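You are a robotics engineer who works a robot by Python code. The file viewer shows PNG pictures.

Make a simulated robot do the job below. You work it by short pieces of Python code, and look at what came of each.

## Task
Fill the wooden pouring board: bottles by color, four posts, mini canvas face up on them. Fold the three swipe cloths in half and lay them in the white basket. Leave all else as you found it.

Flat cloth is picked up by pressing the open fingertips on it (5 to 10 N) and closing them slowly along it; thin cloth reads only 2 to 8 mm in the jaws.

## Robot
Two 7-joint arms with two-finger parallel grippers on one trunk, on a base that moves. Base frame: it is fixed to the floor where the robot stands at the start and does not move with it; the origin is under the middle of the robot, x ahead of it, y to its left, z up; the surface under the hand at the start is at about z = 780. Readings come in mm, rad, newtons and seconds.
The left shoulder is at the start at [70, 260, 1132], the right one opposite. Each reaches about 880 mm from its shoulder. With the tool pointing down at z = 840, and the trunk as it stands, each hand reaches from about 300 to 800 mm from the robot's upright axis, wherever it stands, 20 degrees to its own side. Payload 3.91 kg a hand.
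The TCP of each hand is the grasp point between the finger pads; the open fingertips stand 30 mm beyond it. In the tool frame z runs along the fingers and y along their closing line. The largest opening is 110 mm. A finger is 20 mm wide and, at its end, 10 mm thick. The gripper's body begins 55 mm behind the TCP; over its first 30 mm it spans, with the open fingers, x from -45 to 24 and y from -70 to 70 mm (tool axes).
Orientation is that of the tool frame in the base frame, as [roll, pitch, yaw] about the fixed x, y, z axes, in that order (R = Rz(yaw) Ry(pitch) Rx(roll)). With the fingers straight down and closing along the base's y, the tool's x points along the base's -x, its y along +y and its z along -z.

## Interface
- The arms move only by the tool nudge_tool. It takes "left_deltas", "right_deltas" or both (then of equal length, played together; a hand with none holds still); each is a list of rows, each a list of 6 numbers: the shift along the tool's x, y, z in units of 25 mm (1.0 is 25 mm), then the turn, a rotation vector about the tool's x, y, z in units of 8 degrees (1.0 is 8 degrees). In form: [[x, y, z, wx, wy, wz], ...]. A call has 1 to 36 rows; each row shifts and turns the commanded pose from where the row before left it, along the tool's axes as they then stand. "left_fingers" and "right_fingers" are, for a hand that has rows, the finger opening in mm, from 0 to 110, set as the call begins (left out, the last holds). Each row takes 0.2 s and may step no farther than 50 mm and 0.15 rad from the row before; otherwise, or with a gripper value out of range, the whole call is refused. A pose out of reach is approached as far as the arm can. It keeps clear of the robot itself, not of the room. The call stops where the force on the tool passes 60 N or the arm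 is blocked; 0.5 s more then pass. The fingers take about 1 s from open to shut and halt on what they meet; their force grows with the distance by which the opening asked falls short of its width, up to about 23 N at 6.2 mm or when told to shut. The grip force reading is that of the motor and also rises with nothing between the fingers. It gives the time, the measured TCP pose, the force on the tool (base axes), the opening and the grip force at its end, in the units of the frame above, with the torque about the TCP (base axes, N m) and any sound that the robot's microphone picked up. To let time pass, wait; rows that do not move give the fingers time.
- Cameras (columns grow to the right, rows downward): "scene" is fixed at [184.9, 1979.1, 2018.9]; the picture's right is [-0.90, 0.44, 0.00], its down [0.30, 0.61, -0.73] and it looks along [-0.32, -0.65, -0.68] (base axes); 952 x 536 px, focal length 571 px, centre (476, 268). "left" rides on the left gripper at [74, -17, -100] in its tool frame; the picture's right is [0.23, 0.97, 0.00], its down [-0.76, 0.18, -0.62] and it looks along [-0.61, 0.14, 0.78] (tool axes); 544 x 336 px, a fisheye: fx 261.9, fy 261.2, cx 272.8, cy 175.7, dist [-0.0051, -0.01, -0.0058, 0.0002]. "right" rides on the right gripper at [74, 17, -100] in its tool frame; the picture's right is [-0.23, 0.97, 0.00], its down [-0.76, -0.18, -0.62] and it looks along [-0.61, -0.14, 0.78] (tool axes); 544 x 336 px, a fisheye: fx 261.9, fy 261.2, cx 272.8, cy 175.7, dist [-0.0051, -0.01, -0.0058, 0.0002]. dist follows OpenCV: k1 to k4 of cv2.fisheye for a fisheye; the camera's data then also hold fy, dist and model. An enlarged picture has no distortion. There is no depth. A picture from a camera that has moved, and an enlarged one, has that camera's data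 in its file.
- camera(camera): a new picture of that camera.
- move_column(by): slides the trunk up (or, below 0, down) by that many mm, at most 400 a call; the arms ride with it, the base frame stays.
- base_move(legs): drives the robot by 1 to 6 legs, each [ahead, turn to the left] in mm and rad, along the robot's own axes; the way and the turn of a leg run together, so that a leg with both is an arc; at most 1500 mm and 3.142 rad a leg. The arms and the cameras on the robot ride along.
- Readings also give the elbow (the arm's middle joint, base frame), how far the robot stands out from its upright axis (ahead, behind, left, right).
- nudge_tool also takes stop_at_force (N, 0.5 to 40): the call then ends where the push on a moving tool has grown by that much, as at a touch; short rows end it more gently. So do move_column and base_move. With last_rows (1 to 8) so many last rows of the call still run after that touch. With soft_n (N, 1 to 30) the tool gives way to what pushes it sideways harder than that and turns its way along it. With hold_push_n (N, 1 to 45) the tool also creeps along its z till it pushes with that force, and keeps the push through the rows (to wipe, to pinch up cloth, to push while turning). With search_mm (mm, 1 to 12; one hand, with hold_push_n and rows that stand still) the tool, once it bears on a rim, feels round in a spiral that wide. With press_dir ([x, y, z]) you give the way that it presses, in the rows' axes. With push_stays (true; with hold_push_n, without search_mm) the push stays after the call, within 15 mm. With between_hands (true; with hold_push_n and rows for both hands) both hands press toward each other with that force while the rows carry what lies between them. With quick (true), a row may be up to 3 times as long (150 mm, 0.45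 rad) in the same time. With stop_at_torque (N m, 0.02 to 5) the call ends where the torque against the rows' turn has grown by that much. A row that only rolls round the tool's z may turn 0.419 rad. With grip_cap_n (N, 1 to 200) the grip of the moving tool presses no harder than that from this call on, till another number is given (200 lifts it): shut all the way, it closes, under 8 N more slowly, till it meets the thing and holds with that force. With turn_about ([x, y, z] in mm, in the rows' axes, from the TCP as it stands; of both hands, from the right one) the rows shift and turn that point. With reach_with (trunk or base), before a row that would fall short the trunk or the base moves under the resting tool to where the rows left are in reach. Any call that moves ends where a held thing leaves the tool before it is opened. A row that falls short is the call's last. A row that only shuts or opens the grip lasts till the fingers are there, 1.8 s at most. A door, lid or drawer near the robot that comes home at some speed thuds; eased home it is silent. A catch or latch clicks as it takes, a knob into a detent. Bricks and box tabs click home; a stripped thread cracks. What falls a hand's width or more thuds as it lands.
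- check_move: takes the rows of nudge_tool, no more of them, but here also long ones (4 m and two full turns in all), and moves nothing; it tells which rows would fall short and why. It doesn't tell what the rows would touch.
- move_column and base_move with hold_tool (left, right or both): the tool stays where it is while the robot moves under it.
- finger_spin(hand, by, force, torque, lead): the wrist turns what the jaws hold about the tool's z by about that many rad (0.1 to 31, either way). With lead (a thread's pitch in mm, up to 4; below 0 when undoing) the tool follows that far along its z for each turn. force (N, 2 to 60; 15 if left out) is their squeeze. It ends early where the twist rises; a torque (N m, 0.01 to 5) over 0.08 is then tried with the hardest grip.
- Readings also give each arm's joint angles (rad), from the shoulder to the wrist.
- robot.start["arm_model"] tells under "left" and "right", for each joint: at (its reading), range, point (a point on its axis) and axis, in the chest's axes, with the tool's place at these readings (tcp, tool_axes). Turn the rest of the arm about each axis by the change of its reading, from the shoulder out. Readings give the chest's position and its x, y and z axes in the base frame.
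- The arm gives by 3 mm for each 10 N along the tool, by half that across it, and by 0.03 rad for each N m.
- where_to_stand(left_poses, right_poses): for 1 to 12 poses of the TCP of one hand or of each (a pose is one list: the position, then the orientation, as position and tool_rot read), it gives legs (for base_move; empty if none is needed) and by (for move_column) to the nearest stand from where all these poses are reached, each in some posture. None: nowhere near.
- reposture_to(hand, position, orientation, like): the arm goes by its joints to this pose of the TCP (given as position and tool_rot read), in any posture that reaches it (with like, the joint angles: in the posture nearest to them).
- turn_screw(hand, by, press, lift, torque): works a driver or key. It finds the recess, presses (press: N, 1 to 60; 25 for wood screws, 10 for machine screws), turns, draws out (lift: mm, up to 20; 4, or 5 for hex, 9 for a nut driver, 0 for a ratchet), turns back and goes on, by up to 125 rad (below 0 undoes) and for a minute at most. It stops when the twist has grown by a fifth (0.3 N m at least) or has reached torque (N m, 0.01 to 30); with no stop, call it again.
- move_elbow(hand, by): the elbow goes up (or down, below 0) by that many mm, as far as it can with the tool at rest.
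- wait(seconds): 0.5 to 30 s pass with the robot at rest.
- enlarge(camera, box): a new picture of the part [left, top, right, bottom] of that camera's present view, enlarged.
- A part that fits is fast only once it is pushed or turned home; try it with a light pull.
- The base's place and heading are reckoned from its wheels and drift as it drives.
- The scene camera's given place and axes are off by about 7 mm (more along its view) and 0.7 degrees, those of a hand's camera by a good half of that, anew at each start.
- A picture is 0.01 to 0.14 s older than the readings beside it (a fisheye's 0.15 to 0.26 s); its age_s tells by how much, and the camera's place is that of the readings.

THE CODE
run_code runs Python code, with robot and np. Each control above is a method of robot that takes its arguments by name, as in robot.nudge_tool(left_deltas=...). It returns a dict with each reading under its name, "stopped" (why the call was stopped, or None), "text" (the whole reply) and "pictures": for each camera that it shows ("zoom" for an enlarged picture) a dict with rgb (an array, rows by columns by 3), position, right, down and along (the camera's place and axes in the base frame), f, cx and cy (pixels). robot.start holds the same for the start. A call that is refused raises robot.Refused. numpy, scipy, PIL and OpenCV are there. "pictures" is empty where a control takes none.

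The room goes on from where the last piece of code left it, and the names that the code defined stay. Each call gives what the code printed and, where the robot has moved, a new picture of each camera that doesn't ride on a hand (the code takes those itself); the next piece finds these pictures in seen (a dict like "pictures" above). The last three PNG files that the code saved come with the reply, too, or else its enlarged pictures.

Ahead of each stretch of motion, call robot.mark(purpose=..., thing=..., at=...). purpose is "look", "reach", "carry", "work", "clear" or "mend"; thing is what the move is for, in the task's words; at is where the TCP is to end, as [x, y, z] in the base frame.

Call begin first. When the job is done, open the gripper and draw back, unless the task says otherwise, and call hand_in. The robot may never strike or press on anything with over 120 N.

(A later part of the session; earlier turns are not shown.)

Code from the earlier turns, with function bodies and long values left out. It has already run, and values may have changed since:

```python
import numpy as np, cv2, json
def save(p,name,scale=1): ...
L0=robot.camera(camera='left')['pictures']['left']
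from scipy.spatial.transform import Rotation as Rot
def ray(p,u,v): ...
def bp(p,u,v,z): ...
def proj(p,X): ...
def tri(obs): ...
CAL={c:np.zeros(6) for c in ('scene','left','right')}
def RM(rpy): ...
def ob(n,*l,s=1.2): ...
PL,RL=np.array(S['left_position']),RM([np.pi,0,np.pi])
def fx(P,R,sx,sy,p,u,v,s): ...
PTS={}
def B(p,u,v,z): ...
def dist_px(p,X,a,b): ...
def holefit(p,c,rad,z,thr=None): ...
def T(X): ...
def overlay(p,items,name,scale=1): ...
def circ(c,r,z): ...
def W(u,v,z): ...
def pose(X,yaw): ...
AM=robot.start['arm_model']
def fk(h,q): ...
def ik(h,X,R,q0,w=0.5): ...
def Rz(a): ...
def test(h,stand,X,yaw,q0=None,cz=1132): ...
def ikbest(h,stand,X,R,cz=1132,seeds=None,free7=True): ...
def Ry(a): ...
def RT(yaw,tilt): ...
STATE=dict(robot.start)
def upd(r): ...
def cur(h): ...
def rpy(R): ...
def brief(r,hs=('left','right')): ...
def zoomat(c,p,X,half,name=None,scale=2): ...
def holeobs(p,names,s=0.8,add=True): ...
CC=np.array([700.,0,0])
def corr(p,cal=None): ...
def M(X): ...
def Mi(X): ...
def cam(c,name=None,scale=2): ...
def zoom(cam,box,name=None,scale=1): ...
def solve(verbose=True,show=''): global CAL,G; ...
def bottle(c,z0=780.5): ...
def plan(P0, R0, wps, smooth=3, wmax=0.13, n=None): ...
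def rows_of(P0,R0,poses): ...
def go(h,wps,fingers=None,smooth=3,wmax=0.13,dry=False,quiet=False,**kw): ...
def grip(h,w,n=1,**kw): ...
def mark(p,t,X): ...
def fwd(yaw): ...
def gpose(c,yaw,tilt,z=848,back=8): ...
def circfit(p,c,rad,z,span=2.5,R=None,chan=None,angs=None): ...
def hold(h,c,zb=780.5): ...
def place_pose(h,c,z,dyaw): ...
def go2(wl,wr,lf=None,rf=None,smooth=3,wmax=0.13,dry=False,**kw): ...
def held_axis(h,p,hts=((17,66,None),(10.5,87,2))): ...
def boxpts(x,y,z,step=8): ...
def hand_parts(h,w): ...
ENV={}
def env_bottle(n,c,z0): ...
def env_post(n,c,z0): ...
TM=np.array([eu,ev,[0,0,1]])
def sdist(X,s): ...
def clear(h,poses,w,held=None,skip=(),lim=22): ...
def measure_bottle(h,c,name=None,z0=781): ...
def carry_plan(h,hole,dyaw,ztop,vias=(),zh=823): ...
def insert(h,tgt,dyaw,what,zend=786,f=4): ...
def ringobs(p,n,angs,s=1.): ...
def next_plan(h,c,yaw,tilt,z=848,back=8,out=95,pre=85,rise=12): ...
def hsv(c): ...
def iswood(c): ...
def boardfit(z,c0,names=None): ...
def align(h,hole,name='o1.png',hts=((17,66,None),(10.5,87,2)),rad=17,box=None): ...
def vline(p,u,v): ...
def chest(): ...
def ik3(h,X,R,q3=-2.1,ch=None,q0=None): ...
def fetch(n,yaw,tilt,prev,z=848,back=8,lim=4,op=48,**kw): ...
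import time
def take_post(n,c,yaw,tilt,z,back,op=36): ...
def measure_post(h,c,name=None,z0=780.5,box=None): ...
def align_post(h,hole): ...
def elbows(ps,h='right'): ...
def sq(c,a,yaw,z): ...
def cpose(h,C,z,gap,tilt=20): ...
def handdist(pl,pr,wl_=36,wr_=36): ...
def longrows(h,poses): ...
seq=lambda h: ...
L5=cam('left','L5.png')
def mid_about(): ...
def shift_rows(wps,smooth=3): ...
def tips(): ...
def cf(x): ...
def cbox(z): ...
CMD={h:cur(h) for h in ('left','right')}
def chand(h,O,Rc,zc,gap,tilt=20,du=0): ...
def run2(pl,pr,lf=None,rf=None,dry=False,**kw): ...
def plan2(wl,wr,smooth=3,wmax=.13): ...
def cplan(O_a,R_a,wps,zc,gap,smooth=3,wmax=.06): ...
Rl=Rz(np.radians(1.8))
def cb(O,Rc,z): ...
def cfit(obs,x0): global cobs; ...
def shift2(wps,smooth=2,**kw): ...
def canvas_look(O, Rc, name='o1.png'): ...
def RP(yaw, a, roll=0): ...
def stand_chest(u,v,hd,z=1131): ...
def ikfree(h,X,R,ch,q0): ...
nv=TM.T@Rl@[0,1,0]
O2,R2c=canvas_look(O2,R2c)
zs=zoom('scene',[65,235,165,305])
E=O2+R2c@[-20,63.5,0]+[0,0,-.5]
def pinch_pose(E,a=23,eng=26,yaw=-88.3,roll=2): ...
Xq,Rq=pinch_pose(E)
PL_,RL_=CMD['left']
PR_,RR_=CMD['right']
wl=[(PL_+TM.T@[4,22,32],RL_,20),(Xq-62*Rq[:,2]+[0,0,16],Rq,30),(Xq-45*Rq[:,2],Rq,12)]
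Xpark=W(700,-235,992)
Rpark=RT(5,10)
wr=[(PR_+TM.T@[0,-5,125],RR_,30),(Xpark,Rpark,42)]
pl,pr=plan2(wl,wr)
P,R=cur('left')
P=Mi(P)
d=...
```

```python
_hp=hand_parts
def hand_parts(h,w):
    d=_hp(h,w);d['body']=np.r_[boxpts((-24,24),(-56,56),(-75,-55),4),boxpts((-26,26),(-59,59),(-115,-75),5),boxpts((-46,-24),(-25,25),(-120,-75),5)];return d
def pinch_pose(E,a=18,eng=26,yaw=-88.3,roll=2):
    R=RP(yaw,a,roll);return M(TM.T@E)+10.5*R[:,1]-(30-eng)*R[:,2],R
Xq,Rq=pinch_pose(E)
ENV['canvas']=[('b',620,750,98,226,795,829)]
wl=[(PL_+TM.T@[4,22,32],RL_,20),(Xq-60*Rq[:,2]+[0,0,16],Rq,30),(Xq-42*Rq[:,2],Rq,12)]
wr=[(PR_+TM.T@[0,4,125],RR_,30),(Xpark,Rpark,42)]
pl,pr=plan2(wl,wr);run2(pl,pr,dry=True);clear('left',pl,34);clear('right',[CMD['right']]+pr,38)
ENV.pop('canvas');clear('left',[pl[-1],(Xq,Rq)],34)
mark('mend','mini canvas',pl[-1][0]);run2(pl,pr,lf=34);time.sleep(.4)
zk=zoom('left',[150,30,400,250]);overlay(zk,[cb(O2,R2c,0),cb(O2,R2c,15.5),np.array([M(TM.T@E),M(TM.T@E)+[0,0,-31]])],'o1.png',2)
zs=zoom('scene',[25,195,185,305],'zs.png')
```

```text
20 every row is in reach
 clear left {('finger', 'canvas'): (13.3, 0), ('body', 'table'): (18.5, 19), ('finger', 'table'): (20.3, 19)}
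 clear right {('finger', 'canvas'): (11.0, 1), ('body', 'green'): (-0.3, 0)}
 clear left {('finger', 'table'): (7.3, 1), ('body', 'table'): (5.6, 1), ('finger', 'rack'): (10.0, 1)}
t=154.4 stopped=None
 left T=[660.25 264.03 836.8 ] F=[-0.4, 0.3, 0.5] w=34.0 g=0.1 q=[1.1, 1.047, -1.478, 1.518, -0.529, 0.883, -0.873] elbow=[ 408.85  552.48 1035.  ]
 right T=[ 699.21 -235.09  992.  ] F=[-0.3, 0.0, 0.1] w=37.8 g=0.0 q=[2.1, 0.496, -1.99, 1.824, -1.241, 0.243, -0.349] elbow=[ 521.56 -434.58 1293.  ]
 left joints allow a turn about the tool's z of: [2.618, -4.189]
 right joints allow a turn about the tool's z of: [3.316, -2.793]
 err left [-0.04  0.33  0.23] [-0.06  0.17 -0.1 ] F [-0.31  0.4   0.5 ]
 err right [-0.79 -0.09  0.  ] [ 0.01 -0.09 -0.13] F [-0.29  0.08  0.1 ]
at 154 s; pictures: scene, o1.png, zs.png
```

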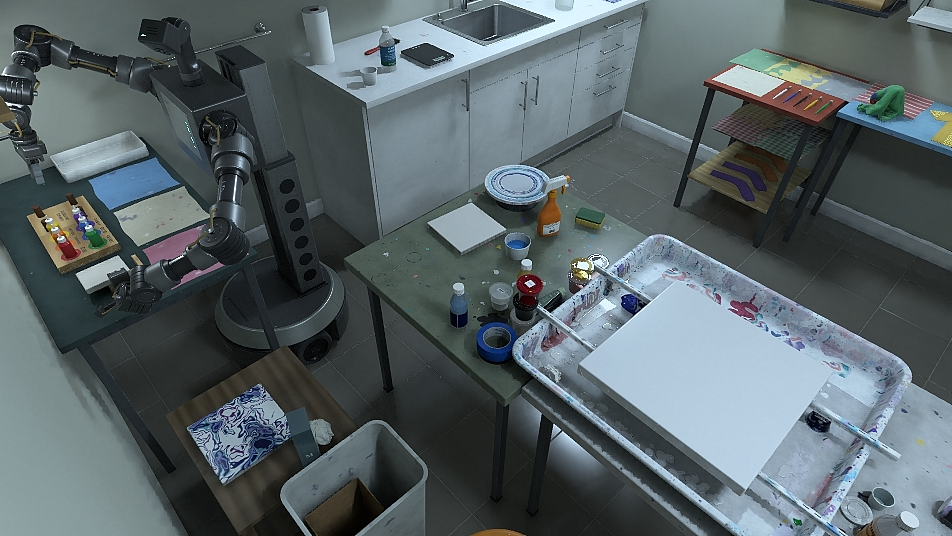

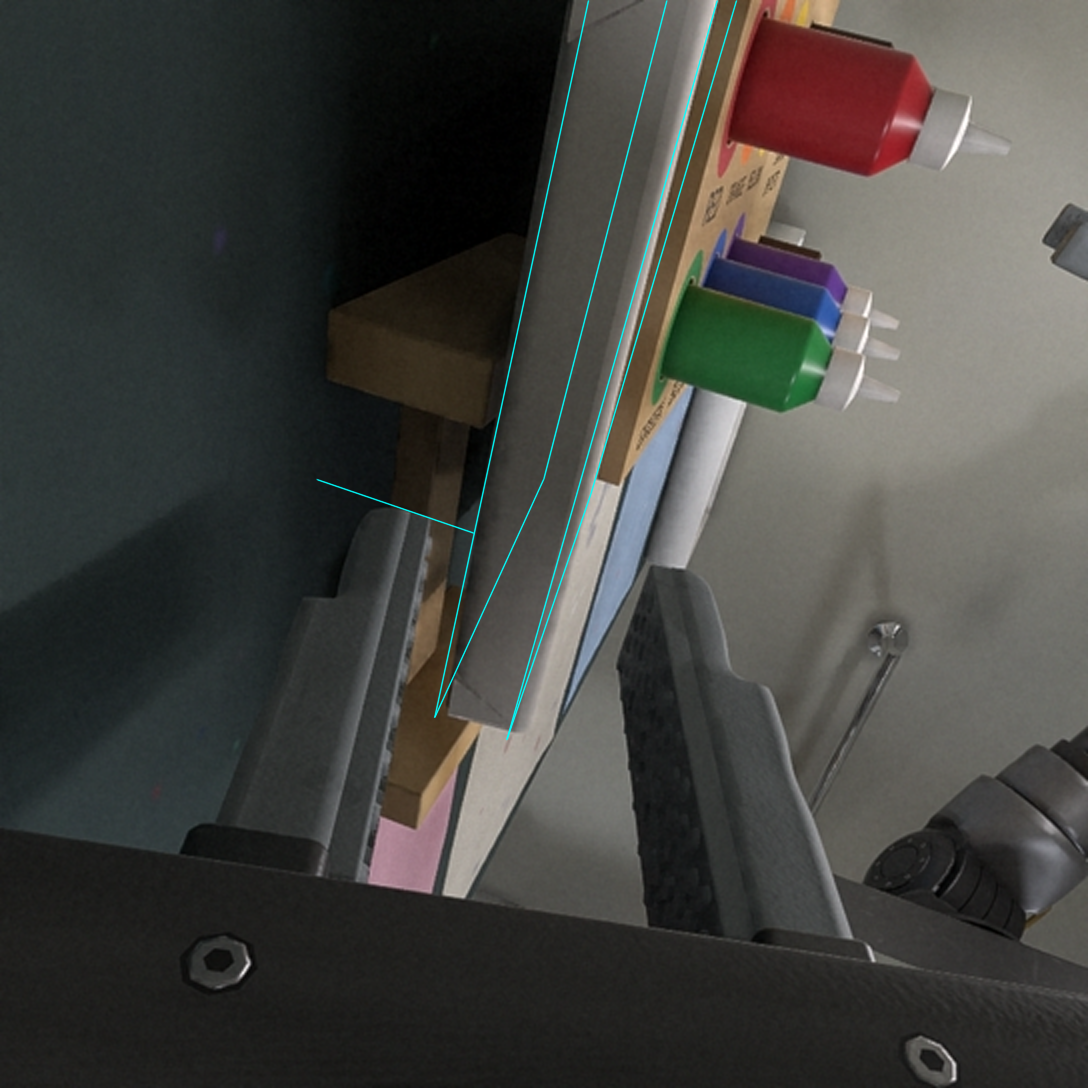

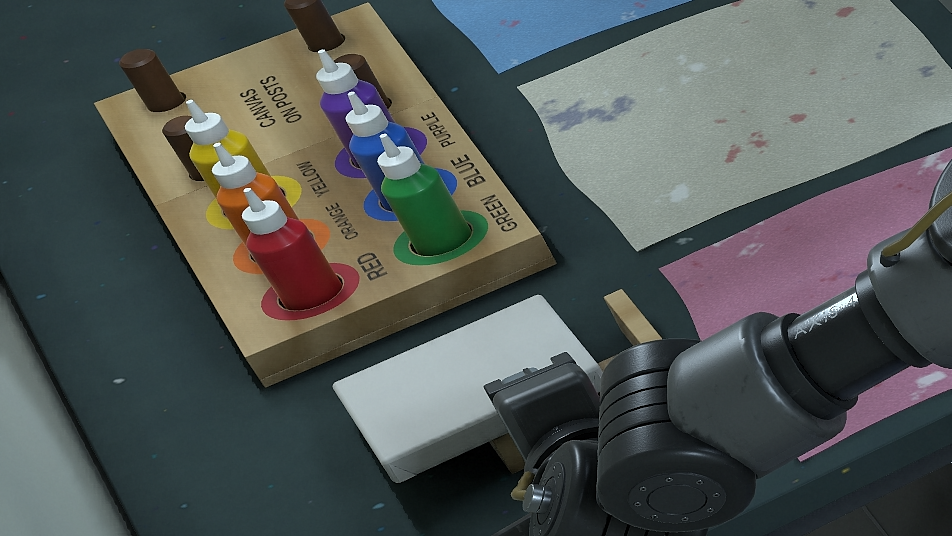

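```python
def run1(h,poses,fingers=None,dry=False,**kw):
    a={h+'_deltas':rows_of(*CMD[h],poses)}
    if dry: print(len(poses),robot.check_move(**a)['text']);return
    if fingers is not None: a[h+'_fingers']=fingers
    r=upd(robot.nudge_tool(**a,**kw));brief(r,[h]);P,R=cur(h)
    print(' err',T(P-poses[-1][0]),np.degrees(Rot.from_matrix(R@poses[-1][1].T).as_rotvec()),'F',T(np.array(r[h+'_force'])))
    CMD[h]=poses[-1] if r['stopped'] is None else (P,R)
    return r
Xq,Rq=pinch_pose(E+[0,0,.5],roll=0)
mark('mend','mini canvas',Xq);r=run1('left',plan(*CMD['left'],[(Xq,Rq,7)],2),stop_at_force=3)
assert r['stopped'] is None
time.sleep(.3);zk0=zoom('left',[150,30,400,250],'zk0.png',1)
grip('left',0,grip_cap_n=20);time.sleep(.3)
zk=zoom('left',[150,30,400,250],'zk.png',2)
```

```text
t=156.7 stopped=None
 left T=[661.08 223.98 824.4 ] F=[-0.8, 0.2, 0.9] w=34.0 g=0.2 q=[1.054, 0.99, -1.45, 1.555, -0.496, 0.791, -0.815] elbow=[ 419.96  540.09 1018.  ]
 left joints allow a turn about the tool's z of: [2.618, -4.189]
 err [-0.77  0.2   0.3 ] [-0.02 -0.31 -0.38] F [-0.72  0.4   0.9 ]
t=157.8 stopped=None
 left T=[661.79 223.16 826.7 ] F=[-0.9, 0.1, 4.6] w=20.3 g=16.5 q=[1.051, 0.99, -1.443, 1.553, -0.489, 0.798, -0.81] elbow=[ 419.96  540.09 1017.  ]
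 left_mean force: [-0.86, 0.12, 2.44]
 right_mean force: [-0.37, -0.04, 0.07]
 left joints allow a turn about the tool's z of: [2.618, -4.189]
at 158 s; pictures: scene, zk0.png, zk.png
```

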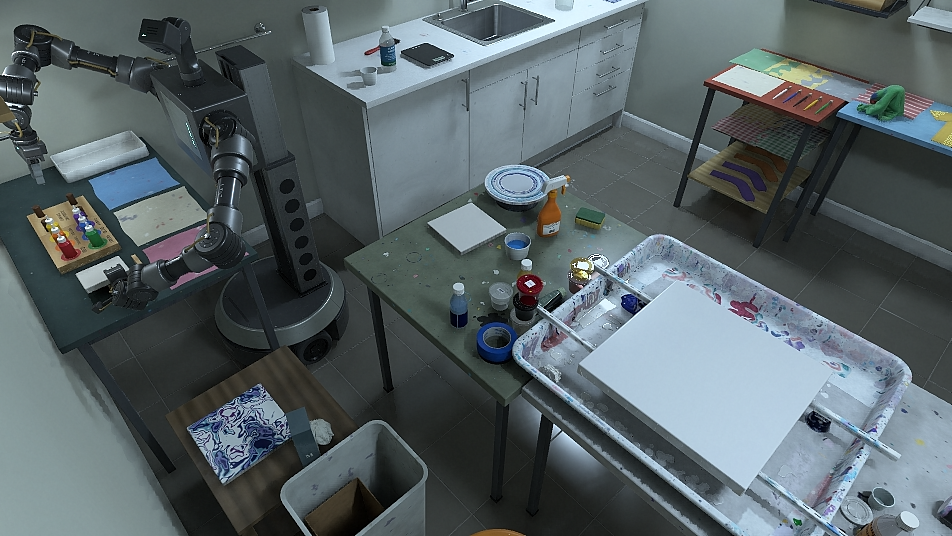

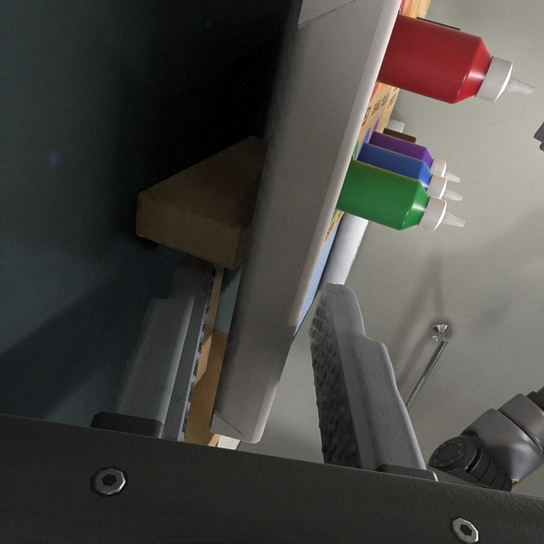

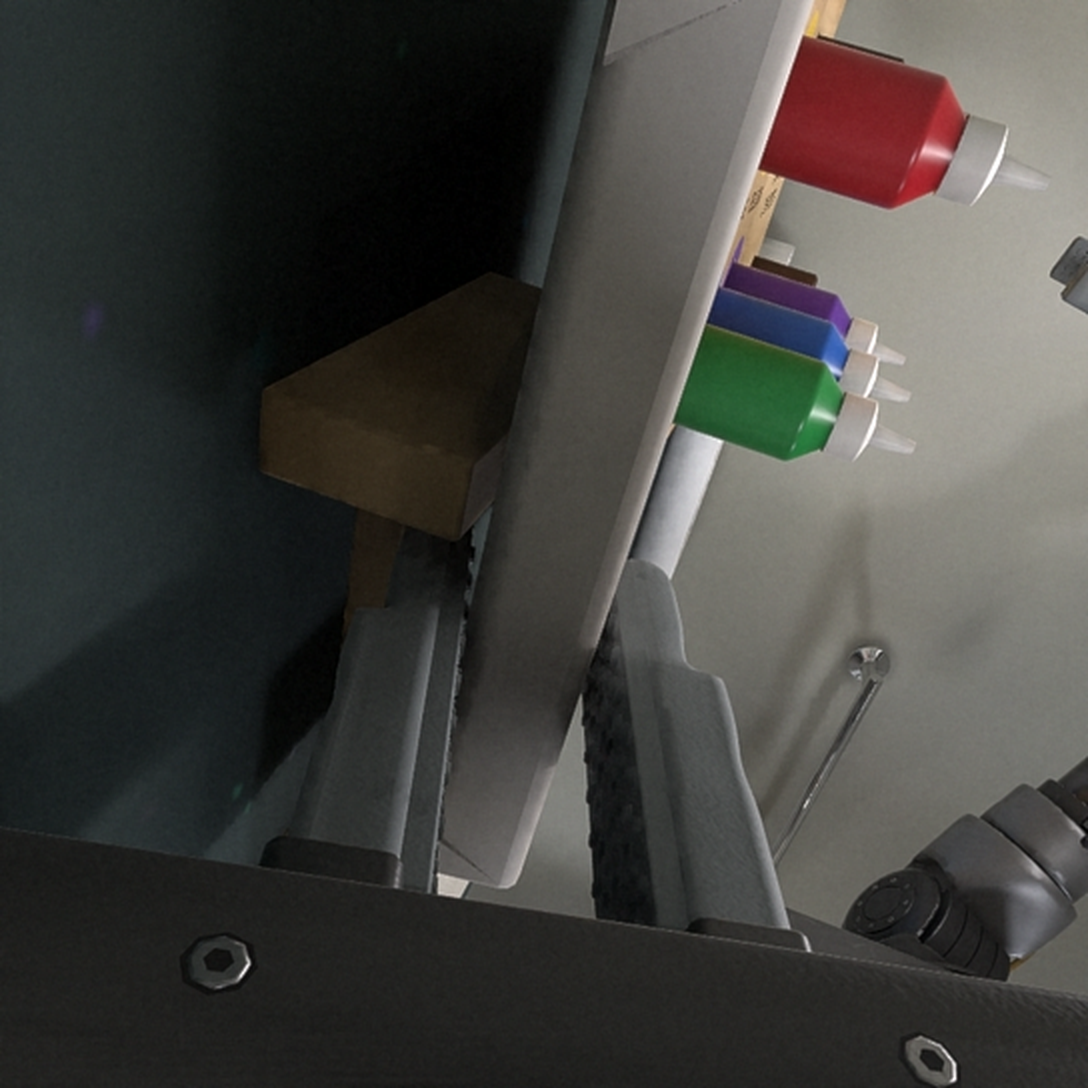

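```python
Rq0=RP(-88.3,0,0)
wl=[(Xq+[0,0,20],RP(-88.3,15),8),(Xq+[0,0,62],Rq0,14)]
mark('carry','mini canvas',Xq+[0,0,62]);r=run1('left',plan(*CMD['left'],wl,3,.07));time.sleep(.4)
zk=zoom('left',[150,0,420,250],'zk.png',2)
zs=zoom('scene',[55,215,175,305],'zs.png')
```

```text
t=160.0 stopped=None
 left T=[661.57 224.26 886.1 ] F=[-0.8, 0.0, 0.0] w=17.6 g=18.6 q=[0.913, 1.011, -1.285, 1.564, -0.26, 0.997, -0.635] elbow=[399.45 544.69 999.  ]
 left joints allow a turn about the tool's z of: [2.967, -4.189]
 err [-0.28  0.48  0.  ] [-0.02  0.11 -0.15] F [-0.77  0.21  0.  ]
at 160 s; pictures: scene, zk.png, zs.png
```

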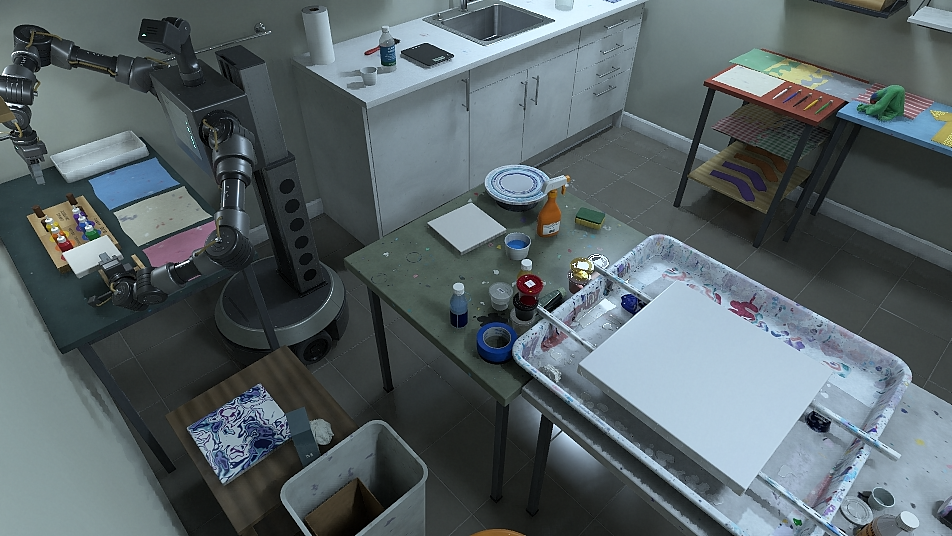

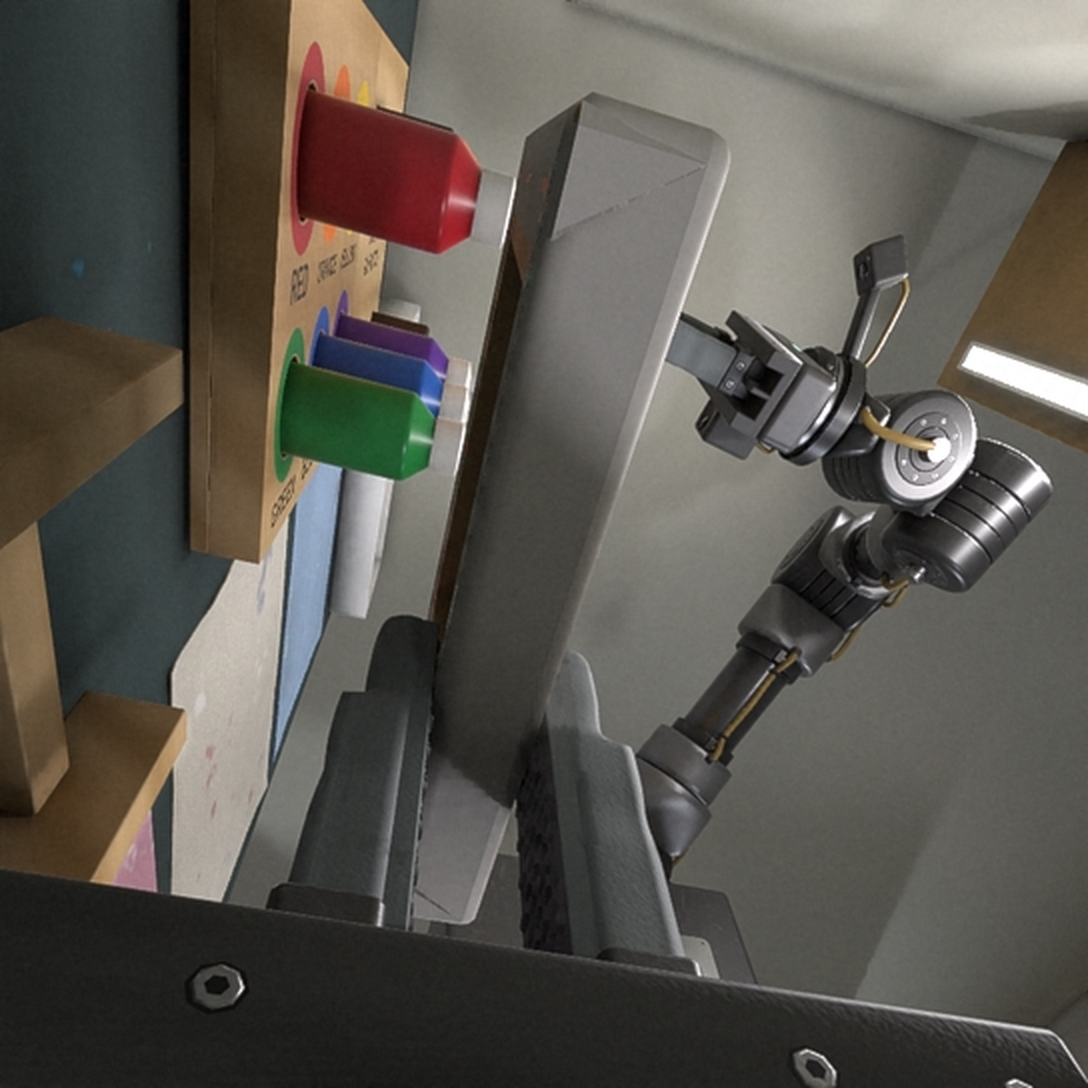

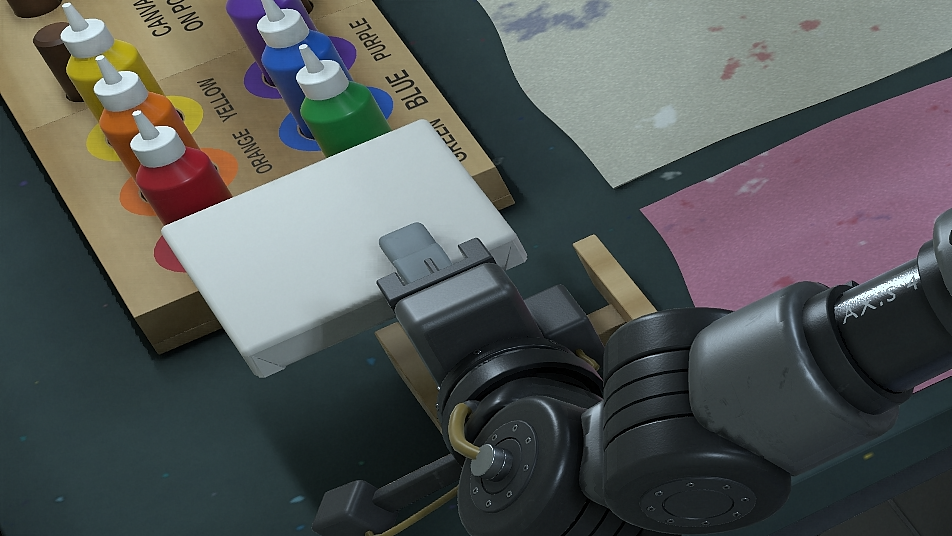

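```python
import inspect, time
print(CAL, CC)
print(STATE['text'])
ps=cam('scene','s.png'); pl_=cam('left','l.png'); pr_=cam('right','r.png')
```

```text
{'scene': array([ 6.75, -5.53, -6.07,  0.45,  0.61, -0.24]), 'left': array([ 1.7 , -0.93, -1.79,  0.24, -0.3 , -0.27]), 'right': array([ 6.  ,  4.16, -2.91, -0.27,  0.11,  0.15]), 's1': array([-0.42,  1.24, -0.15])} [700.   0.   0.]
clock: 160.0
left_position: [578.6, 391.4, 886.1]
left_tool_rot: [1.571, 0.002, 0.295]
left_force: [-0.8, 0.0, 0.0]
left_wrist_torque: [0.09, 0.08, 0.06]
left_gripper_width: 17.6
left_gripper_force: 18.6
left_joint angles: [0.913, 1.011, -1.285, 1.564, -0.26, 0.997, -0.635]
left_elbow: [241.0, 631.0, 999.0]
right_position: [736.4, -41.5, 991.8]
right_tool_rot: [-3.142, -0.175, 0.354]
right_force: [-0.4, -0.2, 0.0]
right_wrist_torque: [0.02, -0.06, 0.0]
right_gripper_width: 37.8
right_gripper_force: 0.1
right_joint angles: [2.098, 0.496, -1.99, 1.826, -1.241, 0.241, -0.349]
right_elbow: [619.0, -281.0, 1294.0]
left joints allow a turn about the tool's z of: [2.967, -4.189]
trunk travel left (down, up): [-640.0, 300.0]
robot x, y, heading: [146.7, 16.9, 0.269]
stands out: [630.0, 280.0, 640.0, 490.0]
chest position: [146.2, 19.6, 1130.4]
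chest axes: [[0.9639, 0.2661, -0.0003], [-0.2661, 0.9639, -0.0002], [0.0002, 0.0002, 1.0]]
at 160 s; pictures: s.png, l.png, r.png
```

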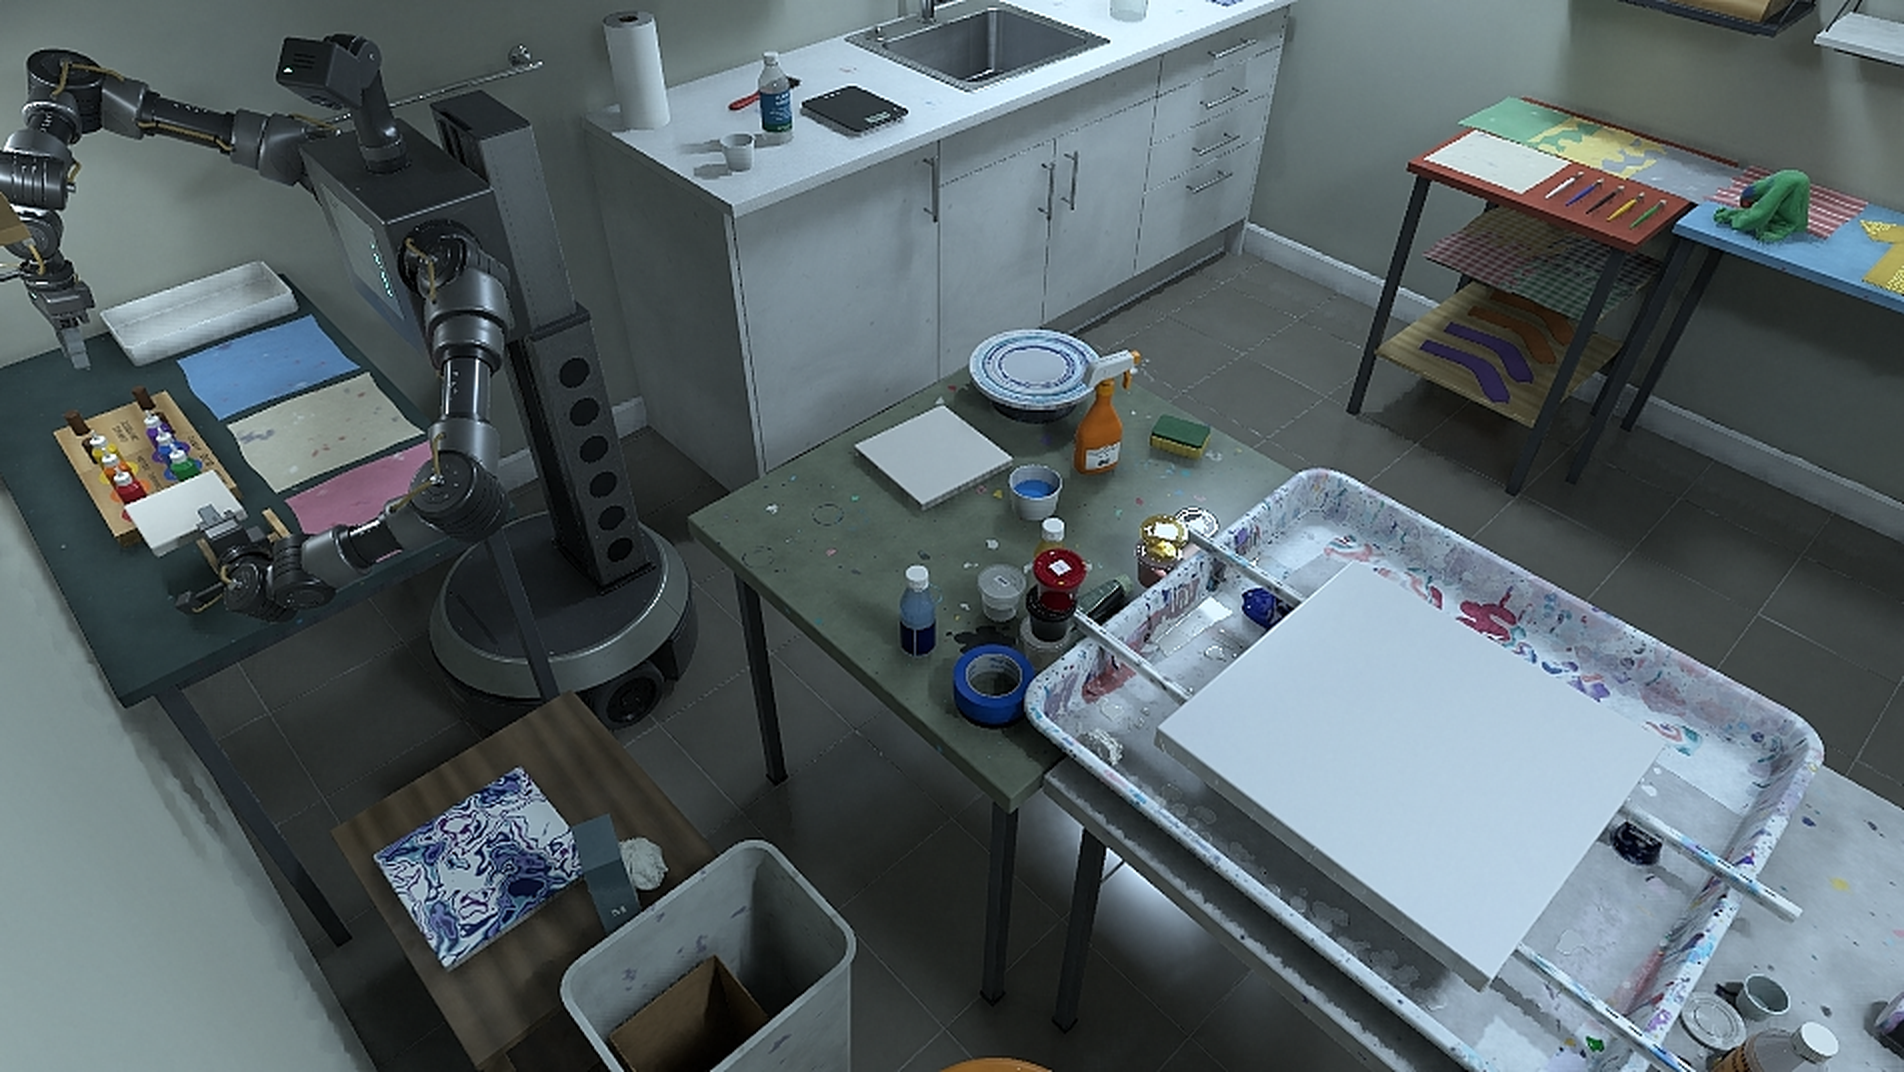

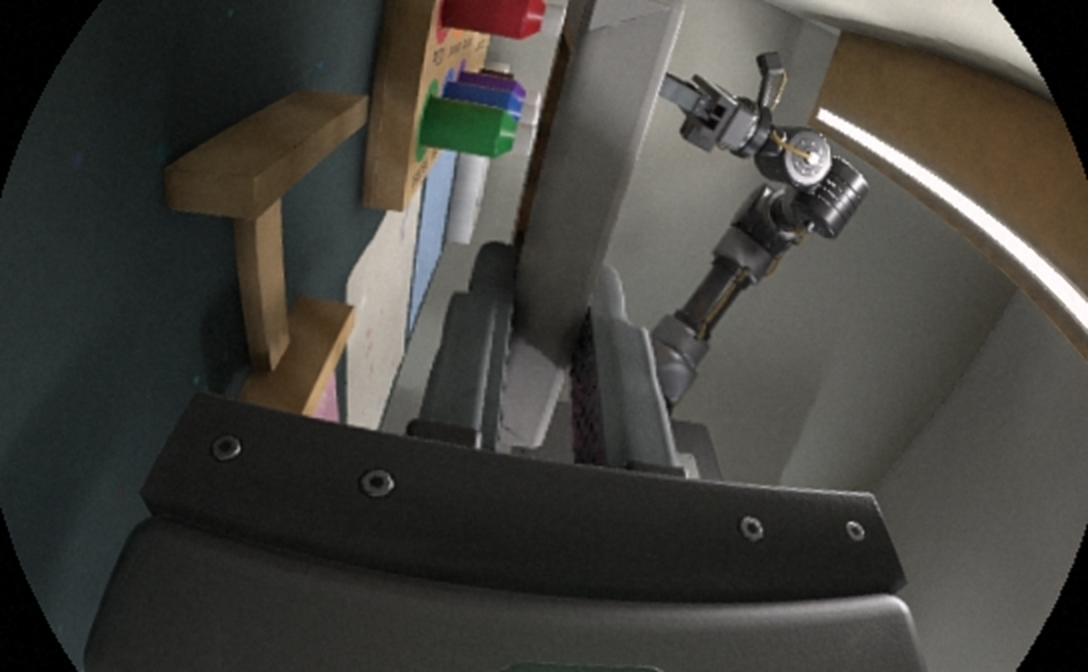

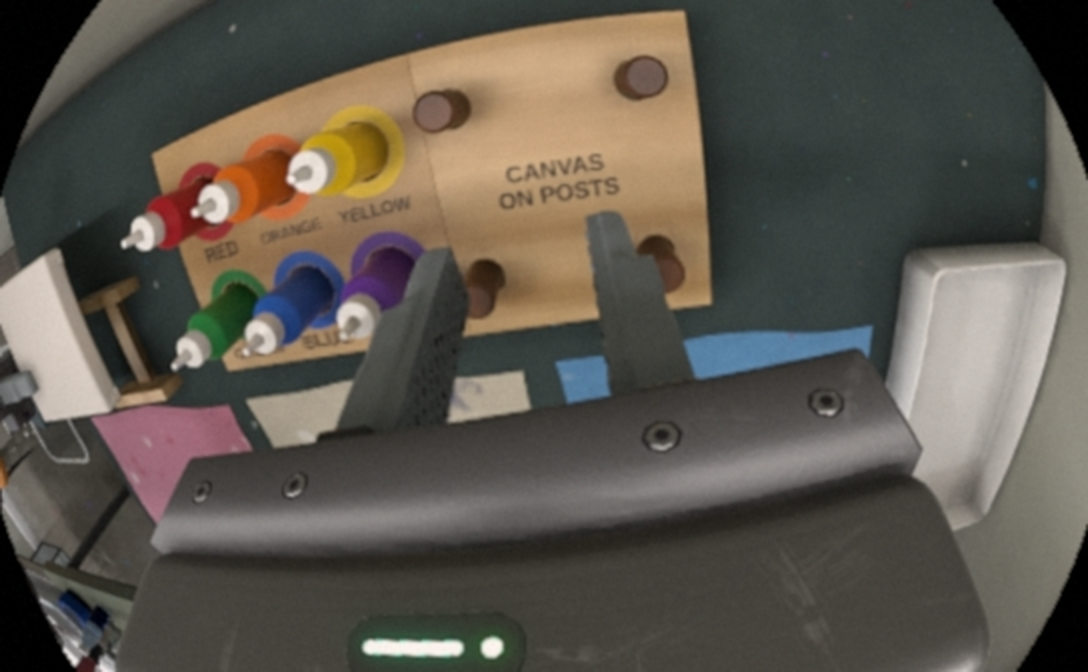

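```python
P,R=cur('left')
O0=T(M(P+R@[22,0,67]));print(O0, R)
zs=zoom('scene',[45,215,145,295],'zs0.png',1)
zr=zoom('right',[0,105,100,225],'zr0.png',1)
zl=zoom('left',[215,0,395,240],'zl0.png',1)
print(zs['rgb'].shape,zr['rgb'].shape,zl['rgb'].shape)
Rc=Rot.from_euler('z',1.7,degrees=True).as_matrix()
for z,n in ((zs,'zs.png'),(zr,'zr.png'),(zl,'zl.png')):
    overlay(z,[cb(O0,Rc,8),cb(O0,Rc,-8)],n,1.5)
```

```text
[684.53 156.6  886.04] [[ 0.96  0.    0.29]
 [ 0.29  0.   -0.96]
 [-0.    1.   -0.  ]]
(536, 952, 3) (544, 544, 3) (544, 544, 3)
at 160 s; pictures: zs.png, zr.png, zl.png
```

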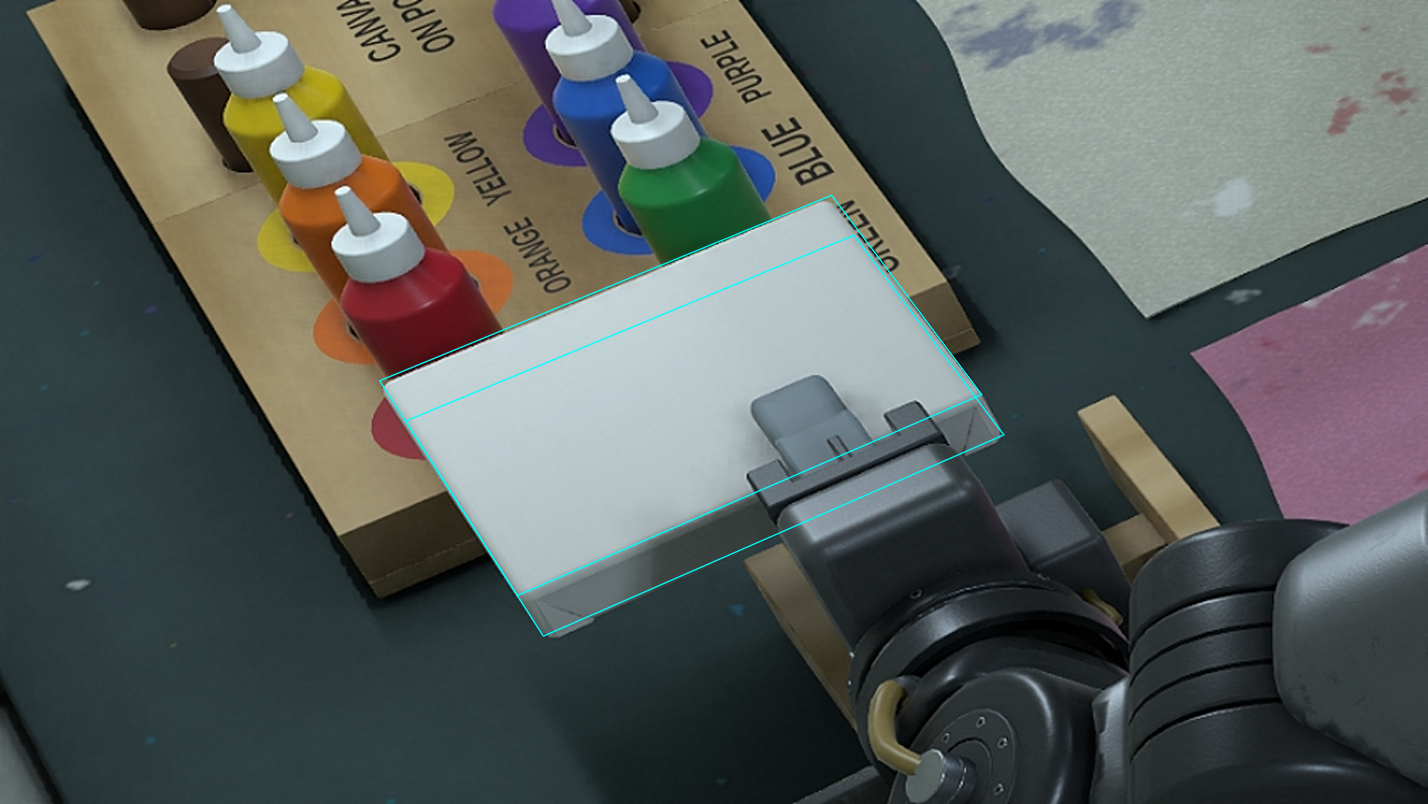

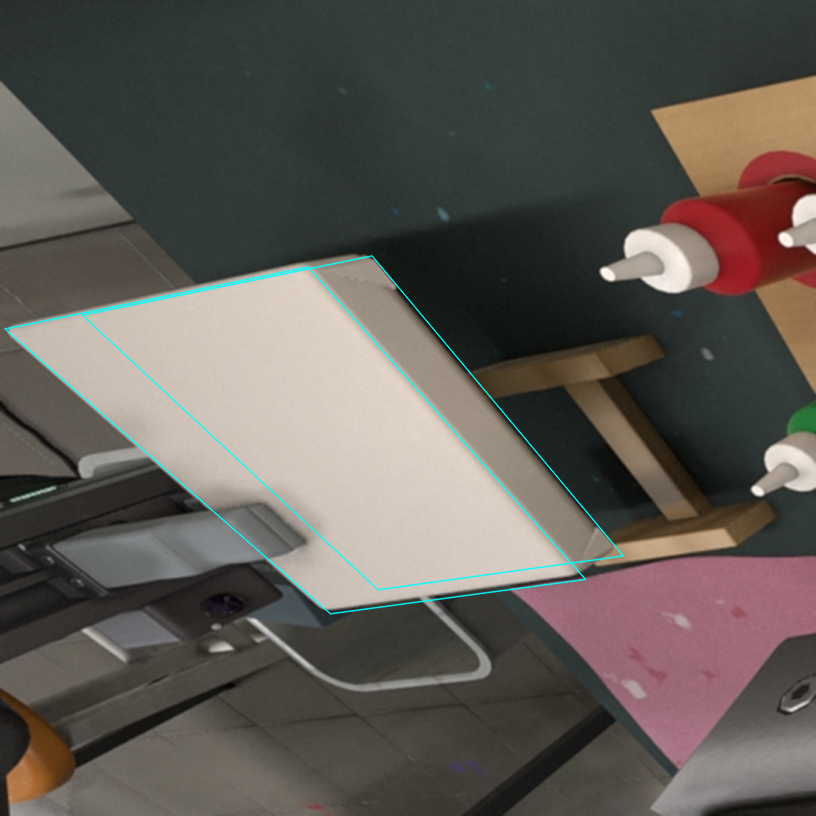

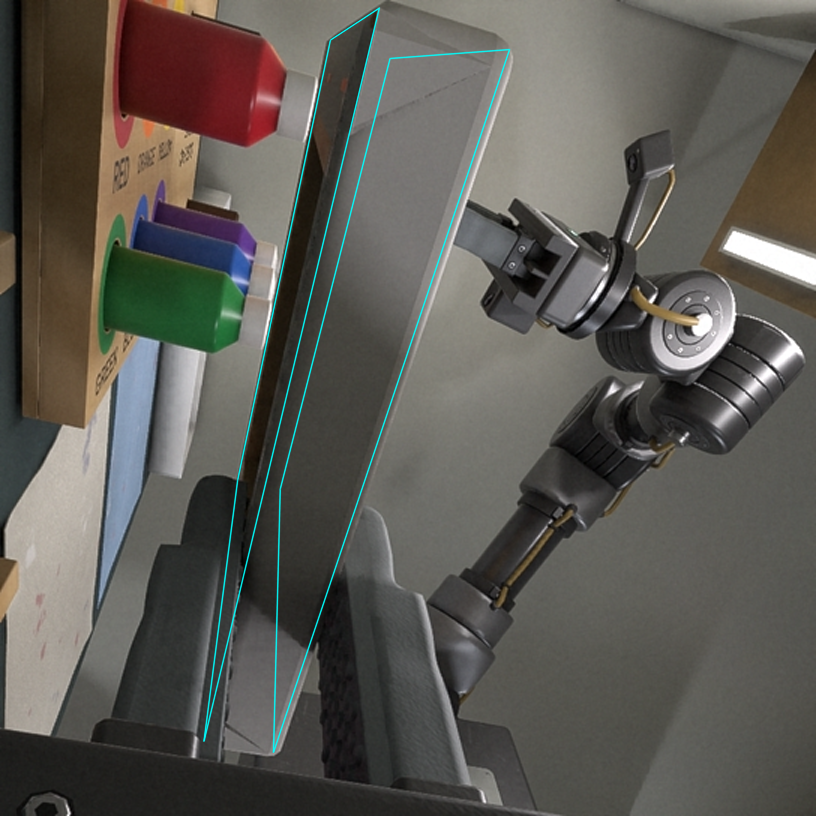

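```python
np.set_printoptions(precision=2,suppress=True,linewidth=170)
print(np.array(AM['left']['range']).T, np.array(AM['right']['range']).T)
print({k:v for k,v in ENV.items()})
print({k:T(v).round(1) for k,v in PTS.items() if k.startswith('t_')})
print(fk('right',np.array(STATE['right_joint angles']))[2].round())
print(robot.start['text'])
```

```text
[[-1.15 -0.4  -2.57  0.03 -1.47 -2.01 -3.  ]
 [ 2.97  2.57  2.57  2.51  1.47  2.01  3.  ]] [[-1.15 -0.4  -2.57  0.03 -1.47 -2.01 -3.  ]
 [ 2.97  2.57  2.57  2.51  1.47  2.01  3.  ]]
{'yellow': [('c', np.float64(736.4829898905882), np.float64(-129.09599430941458), 17, 790, 860), ('c', np.float64(736.4829898905882), np.float64(-129.09599430941458), 11, 790, 877), ('c', np.float64(736.4829898905882), np.float64(-129.09599430941458), 4, 790, 896)], 'table': [('b', 280, 880, -680, 345, 740, 781)], 'backwall': [('b', 879, 1000, -900, 2000, 0, 2500)], 'sidewall': [('b', -900, 1000, -900, -676, 0, 2500)], 'shelf': [('b', 672, 900, -680, 240, 1355, 1700)], 'board': [('b', 603, 790, -328, 36, 781, 811)], 'basket': [('b', 326, 630, -503, -497, 781, 826), ('b', 326, 630, -669, -661, 781, 826), ('b', 326, 332, -669, -497, 781, 826), ('b', 624, 630, -669, -497, 781, 826)], 'orange': [('c', np.float64(735.1427572346894), np.float64(-67.2327942758345), 17, 790, 860), ('c', np.float64(735.1427572346894), np.float64(-67.2327942758345), 11, 790, 877), ('c', np.float64(735.1427572346894), np.float64(-67.2327942758345), 4, 790, 896)], 'red': [('c', np.float64(734.1593901929883), np.float64(-5.3080773536239185), 17, 790, 860), ('c', np.float64(734.1593901929883), np.float64(-5.3080773536239185), 11, 790, 877), ('c', np.float64(734.1593901929883), np.float64(-5.3080773536239185), 4, 790, 896)], 'purple': [('c', np.float64(656.8591502854629),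 np.float64(-130.86793155764212), 17, 790, 860), ('c', np.float64(656.8591502854629), np.float64(-130.86793155764212), 11, 790, 877), ('c', np.float64(656.8591502854629), np.float64(-130.86793155764212), 4, 790, 896)], 'blue': [('c', np.float64(655.4657952845539), np.float64(-68.96782379650007), 17, 790, 860), ('c', np.float64(655.4657952845539), np.float64(-68.96782379650007), 11, 790, 877), ('c', np.float64(655.4657952845539), np.float64(-68.96782379650007), 4, 790, 896)], 'green': [('c', np.float64(653.9872312653001), np.float64(-7.101396850865672), 17, 790, 860), ('c', np.float64(653.9872312653001), np.float64(-7.101396850865672), 11, 790, 877), ('c', np.float64(653.9872312653001), np.float64(-7.101396850865672), 4, 790, 896)], 'P1': [('c', np.float64(646.2248049856429), np.float64(-189.8941044291868), 11, 790, 850)], 'P3': [('c', np.float64(750.251101147186), np.float64(-187.8500684631337), 11, 790, 850)], 'P4': [('c', np.float64(752.5414037327599), np.float64(-291.65239215850505), 11, 790, 850)], 'P2': [('c', np.float64(648.5505558479895), np.float64(-293.66118464528347), 11, 790, 850)], 'rack': [('b', 584, 598, 126, 218, 781, 811), ('b', 684, 698, 128, 220, 781, 811), ('b', 590, 690, 160, 184, 781, 795)]}
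{'t_blA': array([ 565.8, -470.5,  782.1]), 't_blB': array([ 313.4, -469.3,  782.1]), 't_blC': array([ 312.2, -220.2,  782.1]), 't_blD': array([ 564.9, -221.6,  782.1]), 't_crA': array([ 559.8, -195.5,  782. ]), 't_crB': array([ 307. , -195.2,  782.1]), 't_crC': array([306.1,  54.3, 782.1]), 't_crD': array([558.3,  52.3, 782.3]), 't_pinkA': array([553.2,  78.9, 782. ]), 't_pinkB': array([300.9,  79.9, 782. ]), 't_pinkC': array([299.7, 329.4, 782.1]), 't_pinkD': array([551.2, 327.3, 782.2])}
[[  70. -188.    0.]
 [  70. -260.   -0.]
 [ 156. -315.   50.]
 [ 375. -416.  163.]
 [ 489. -215.  120.]
 [ 519. -219.   49.]
 [ 529. -218.   -5.]]
clock: 0.0
left_position: [419.2, 474.5, 994.0]
left_tool_rot: [-3.142, 0.0, -3.142]
left_force: [0.0, 0.0, 0.0]
left_wrist_torque: [0.0, 0.0, 0.0]
left_gripper_width: 110.0
left_gripper_force: 0.0
left_joint angles: [-0.445, 2.238, 0.314, 2.019, -1.098, 0.435, 2.382]
left_elbow: [201.0, 551.0, 1338.0]
right_position: [386.3, 9.1, 987.4]
right_tool_rot: [-3.142, 0.0, -3.14]
right_force: [0.0, 0.0, 0.0]
right_wrist_torque: [0.0, 0.0, 0.0]
right_gripper_width: 110.0
right_gripper_force: 0.2
right_joint angles: [2.066, -0.007, -1.707, 1.99, -1.232, 0.393, -2.683]
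right_elbow: [405.0, -227.0, 1308.0]
trunk travel left (down, up): [-642.0, 298.0]
robot x, y, heading: [-3.0, -0.8, -0.001]
stands out: [480.0, 280.0, 640.0, 320.0]
chest position: [0.2, 0.2, 1132.1]
chest axes: [[1.0, 0.0, -0.0001], [0.0, 1.0, -0.0002], [0.0001, 0.0002, 1.0]]
at 160 s; pictures: none, as the robot has not moved
```

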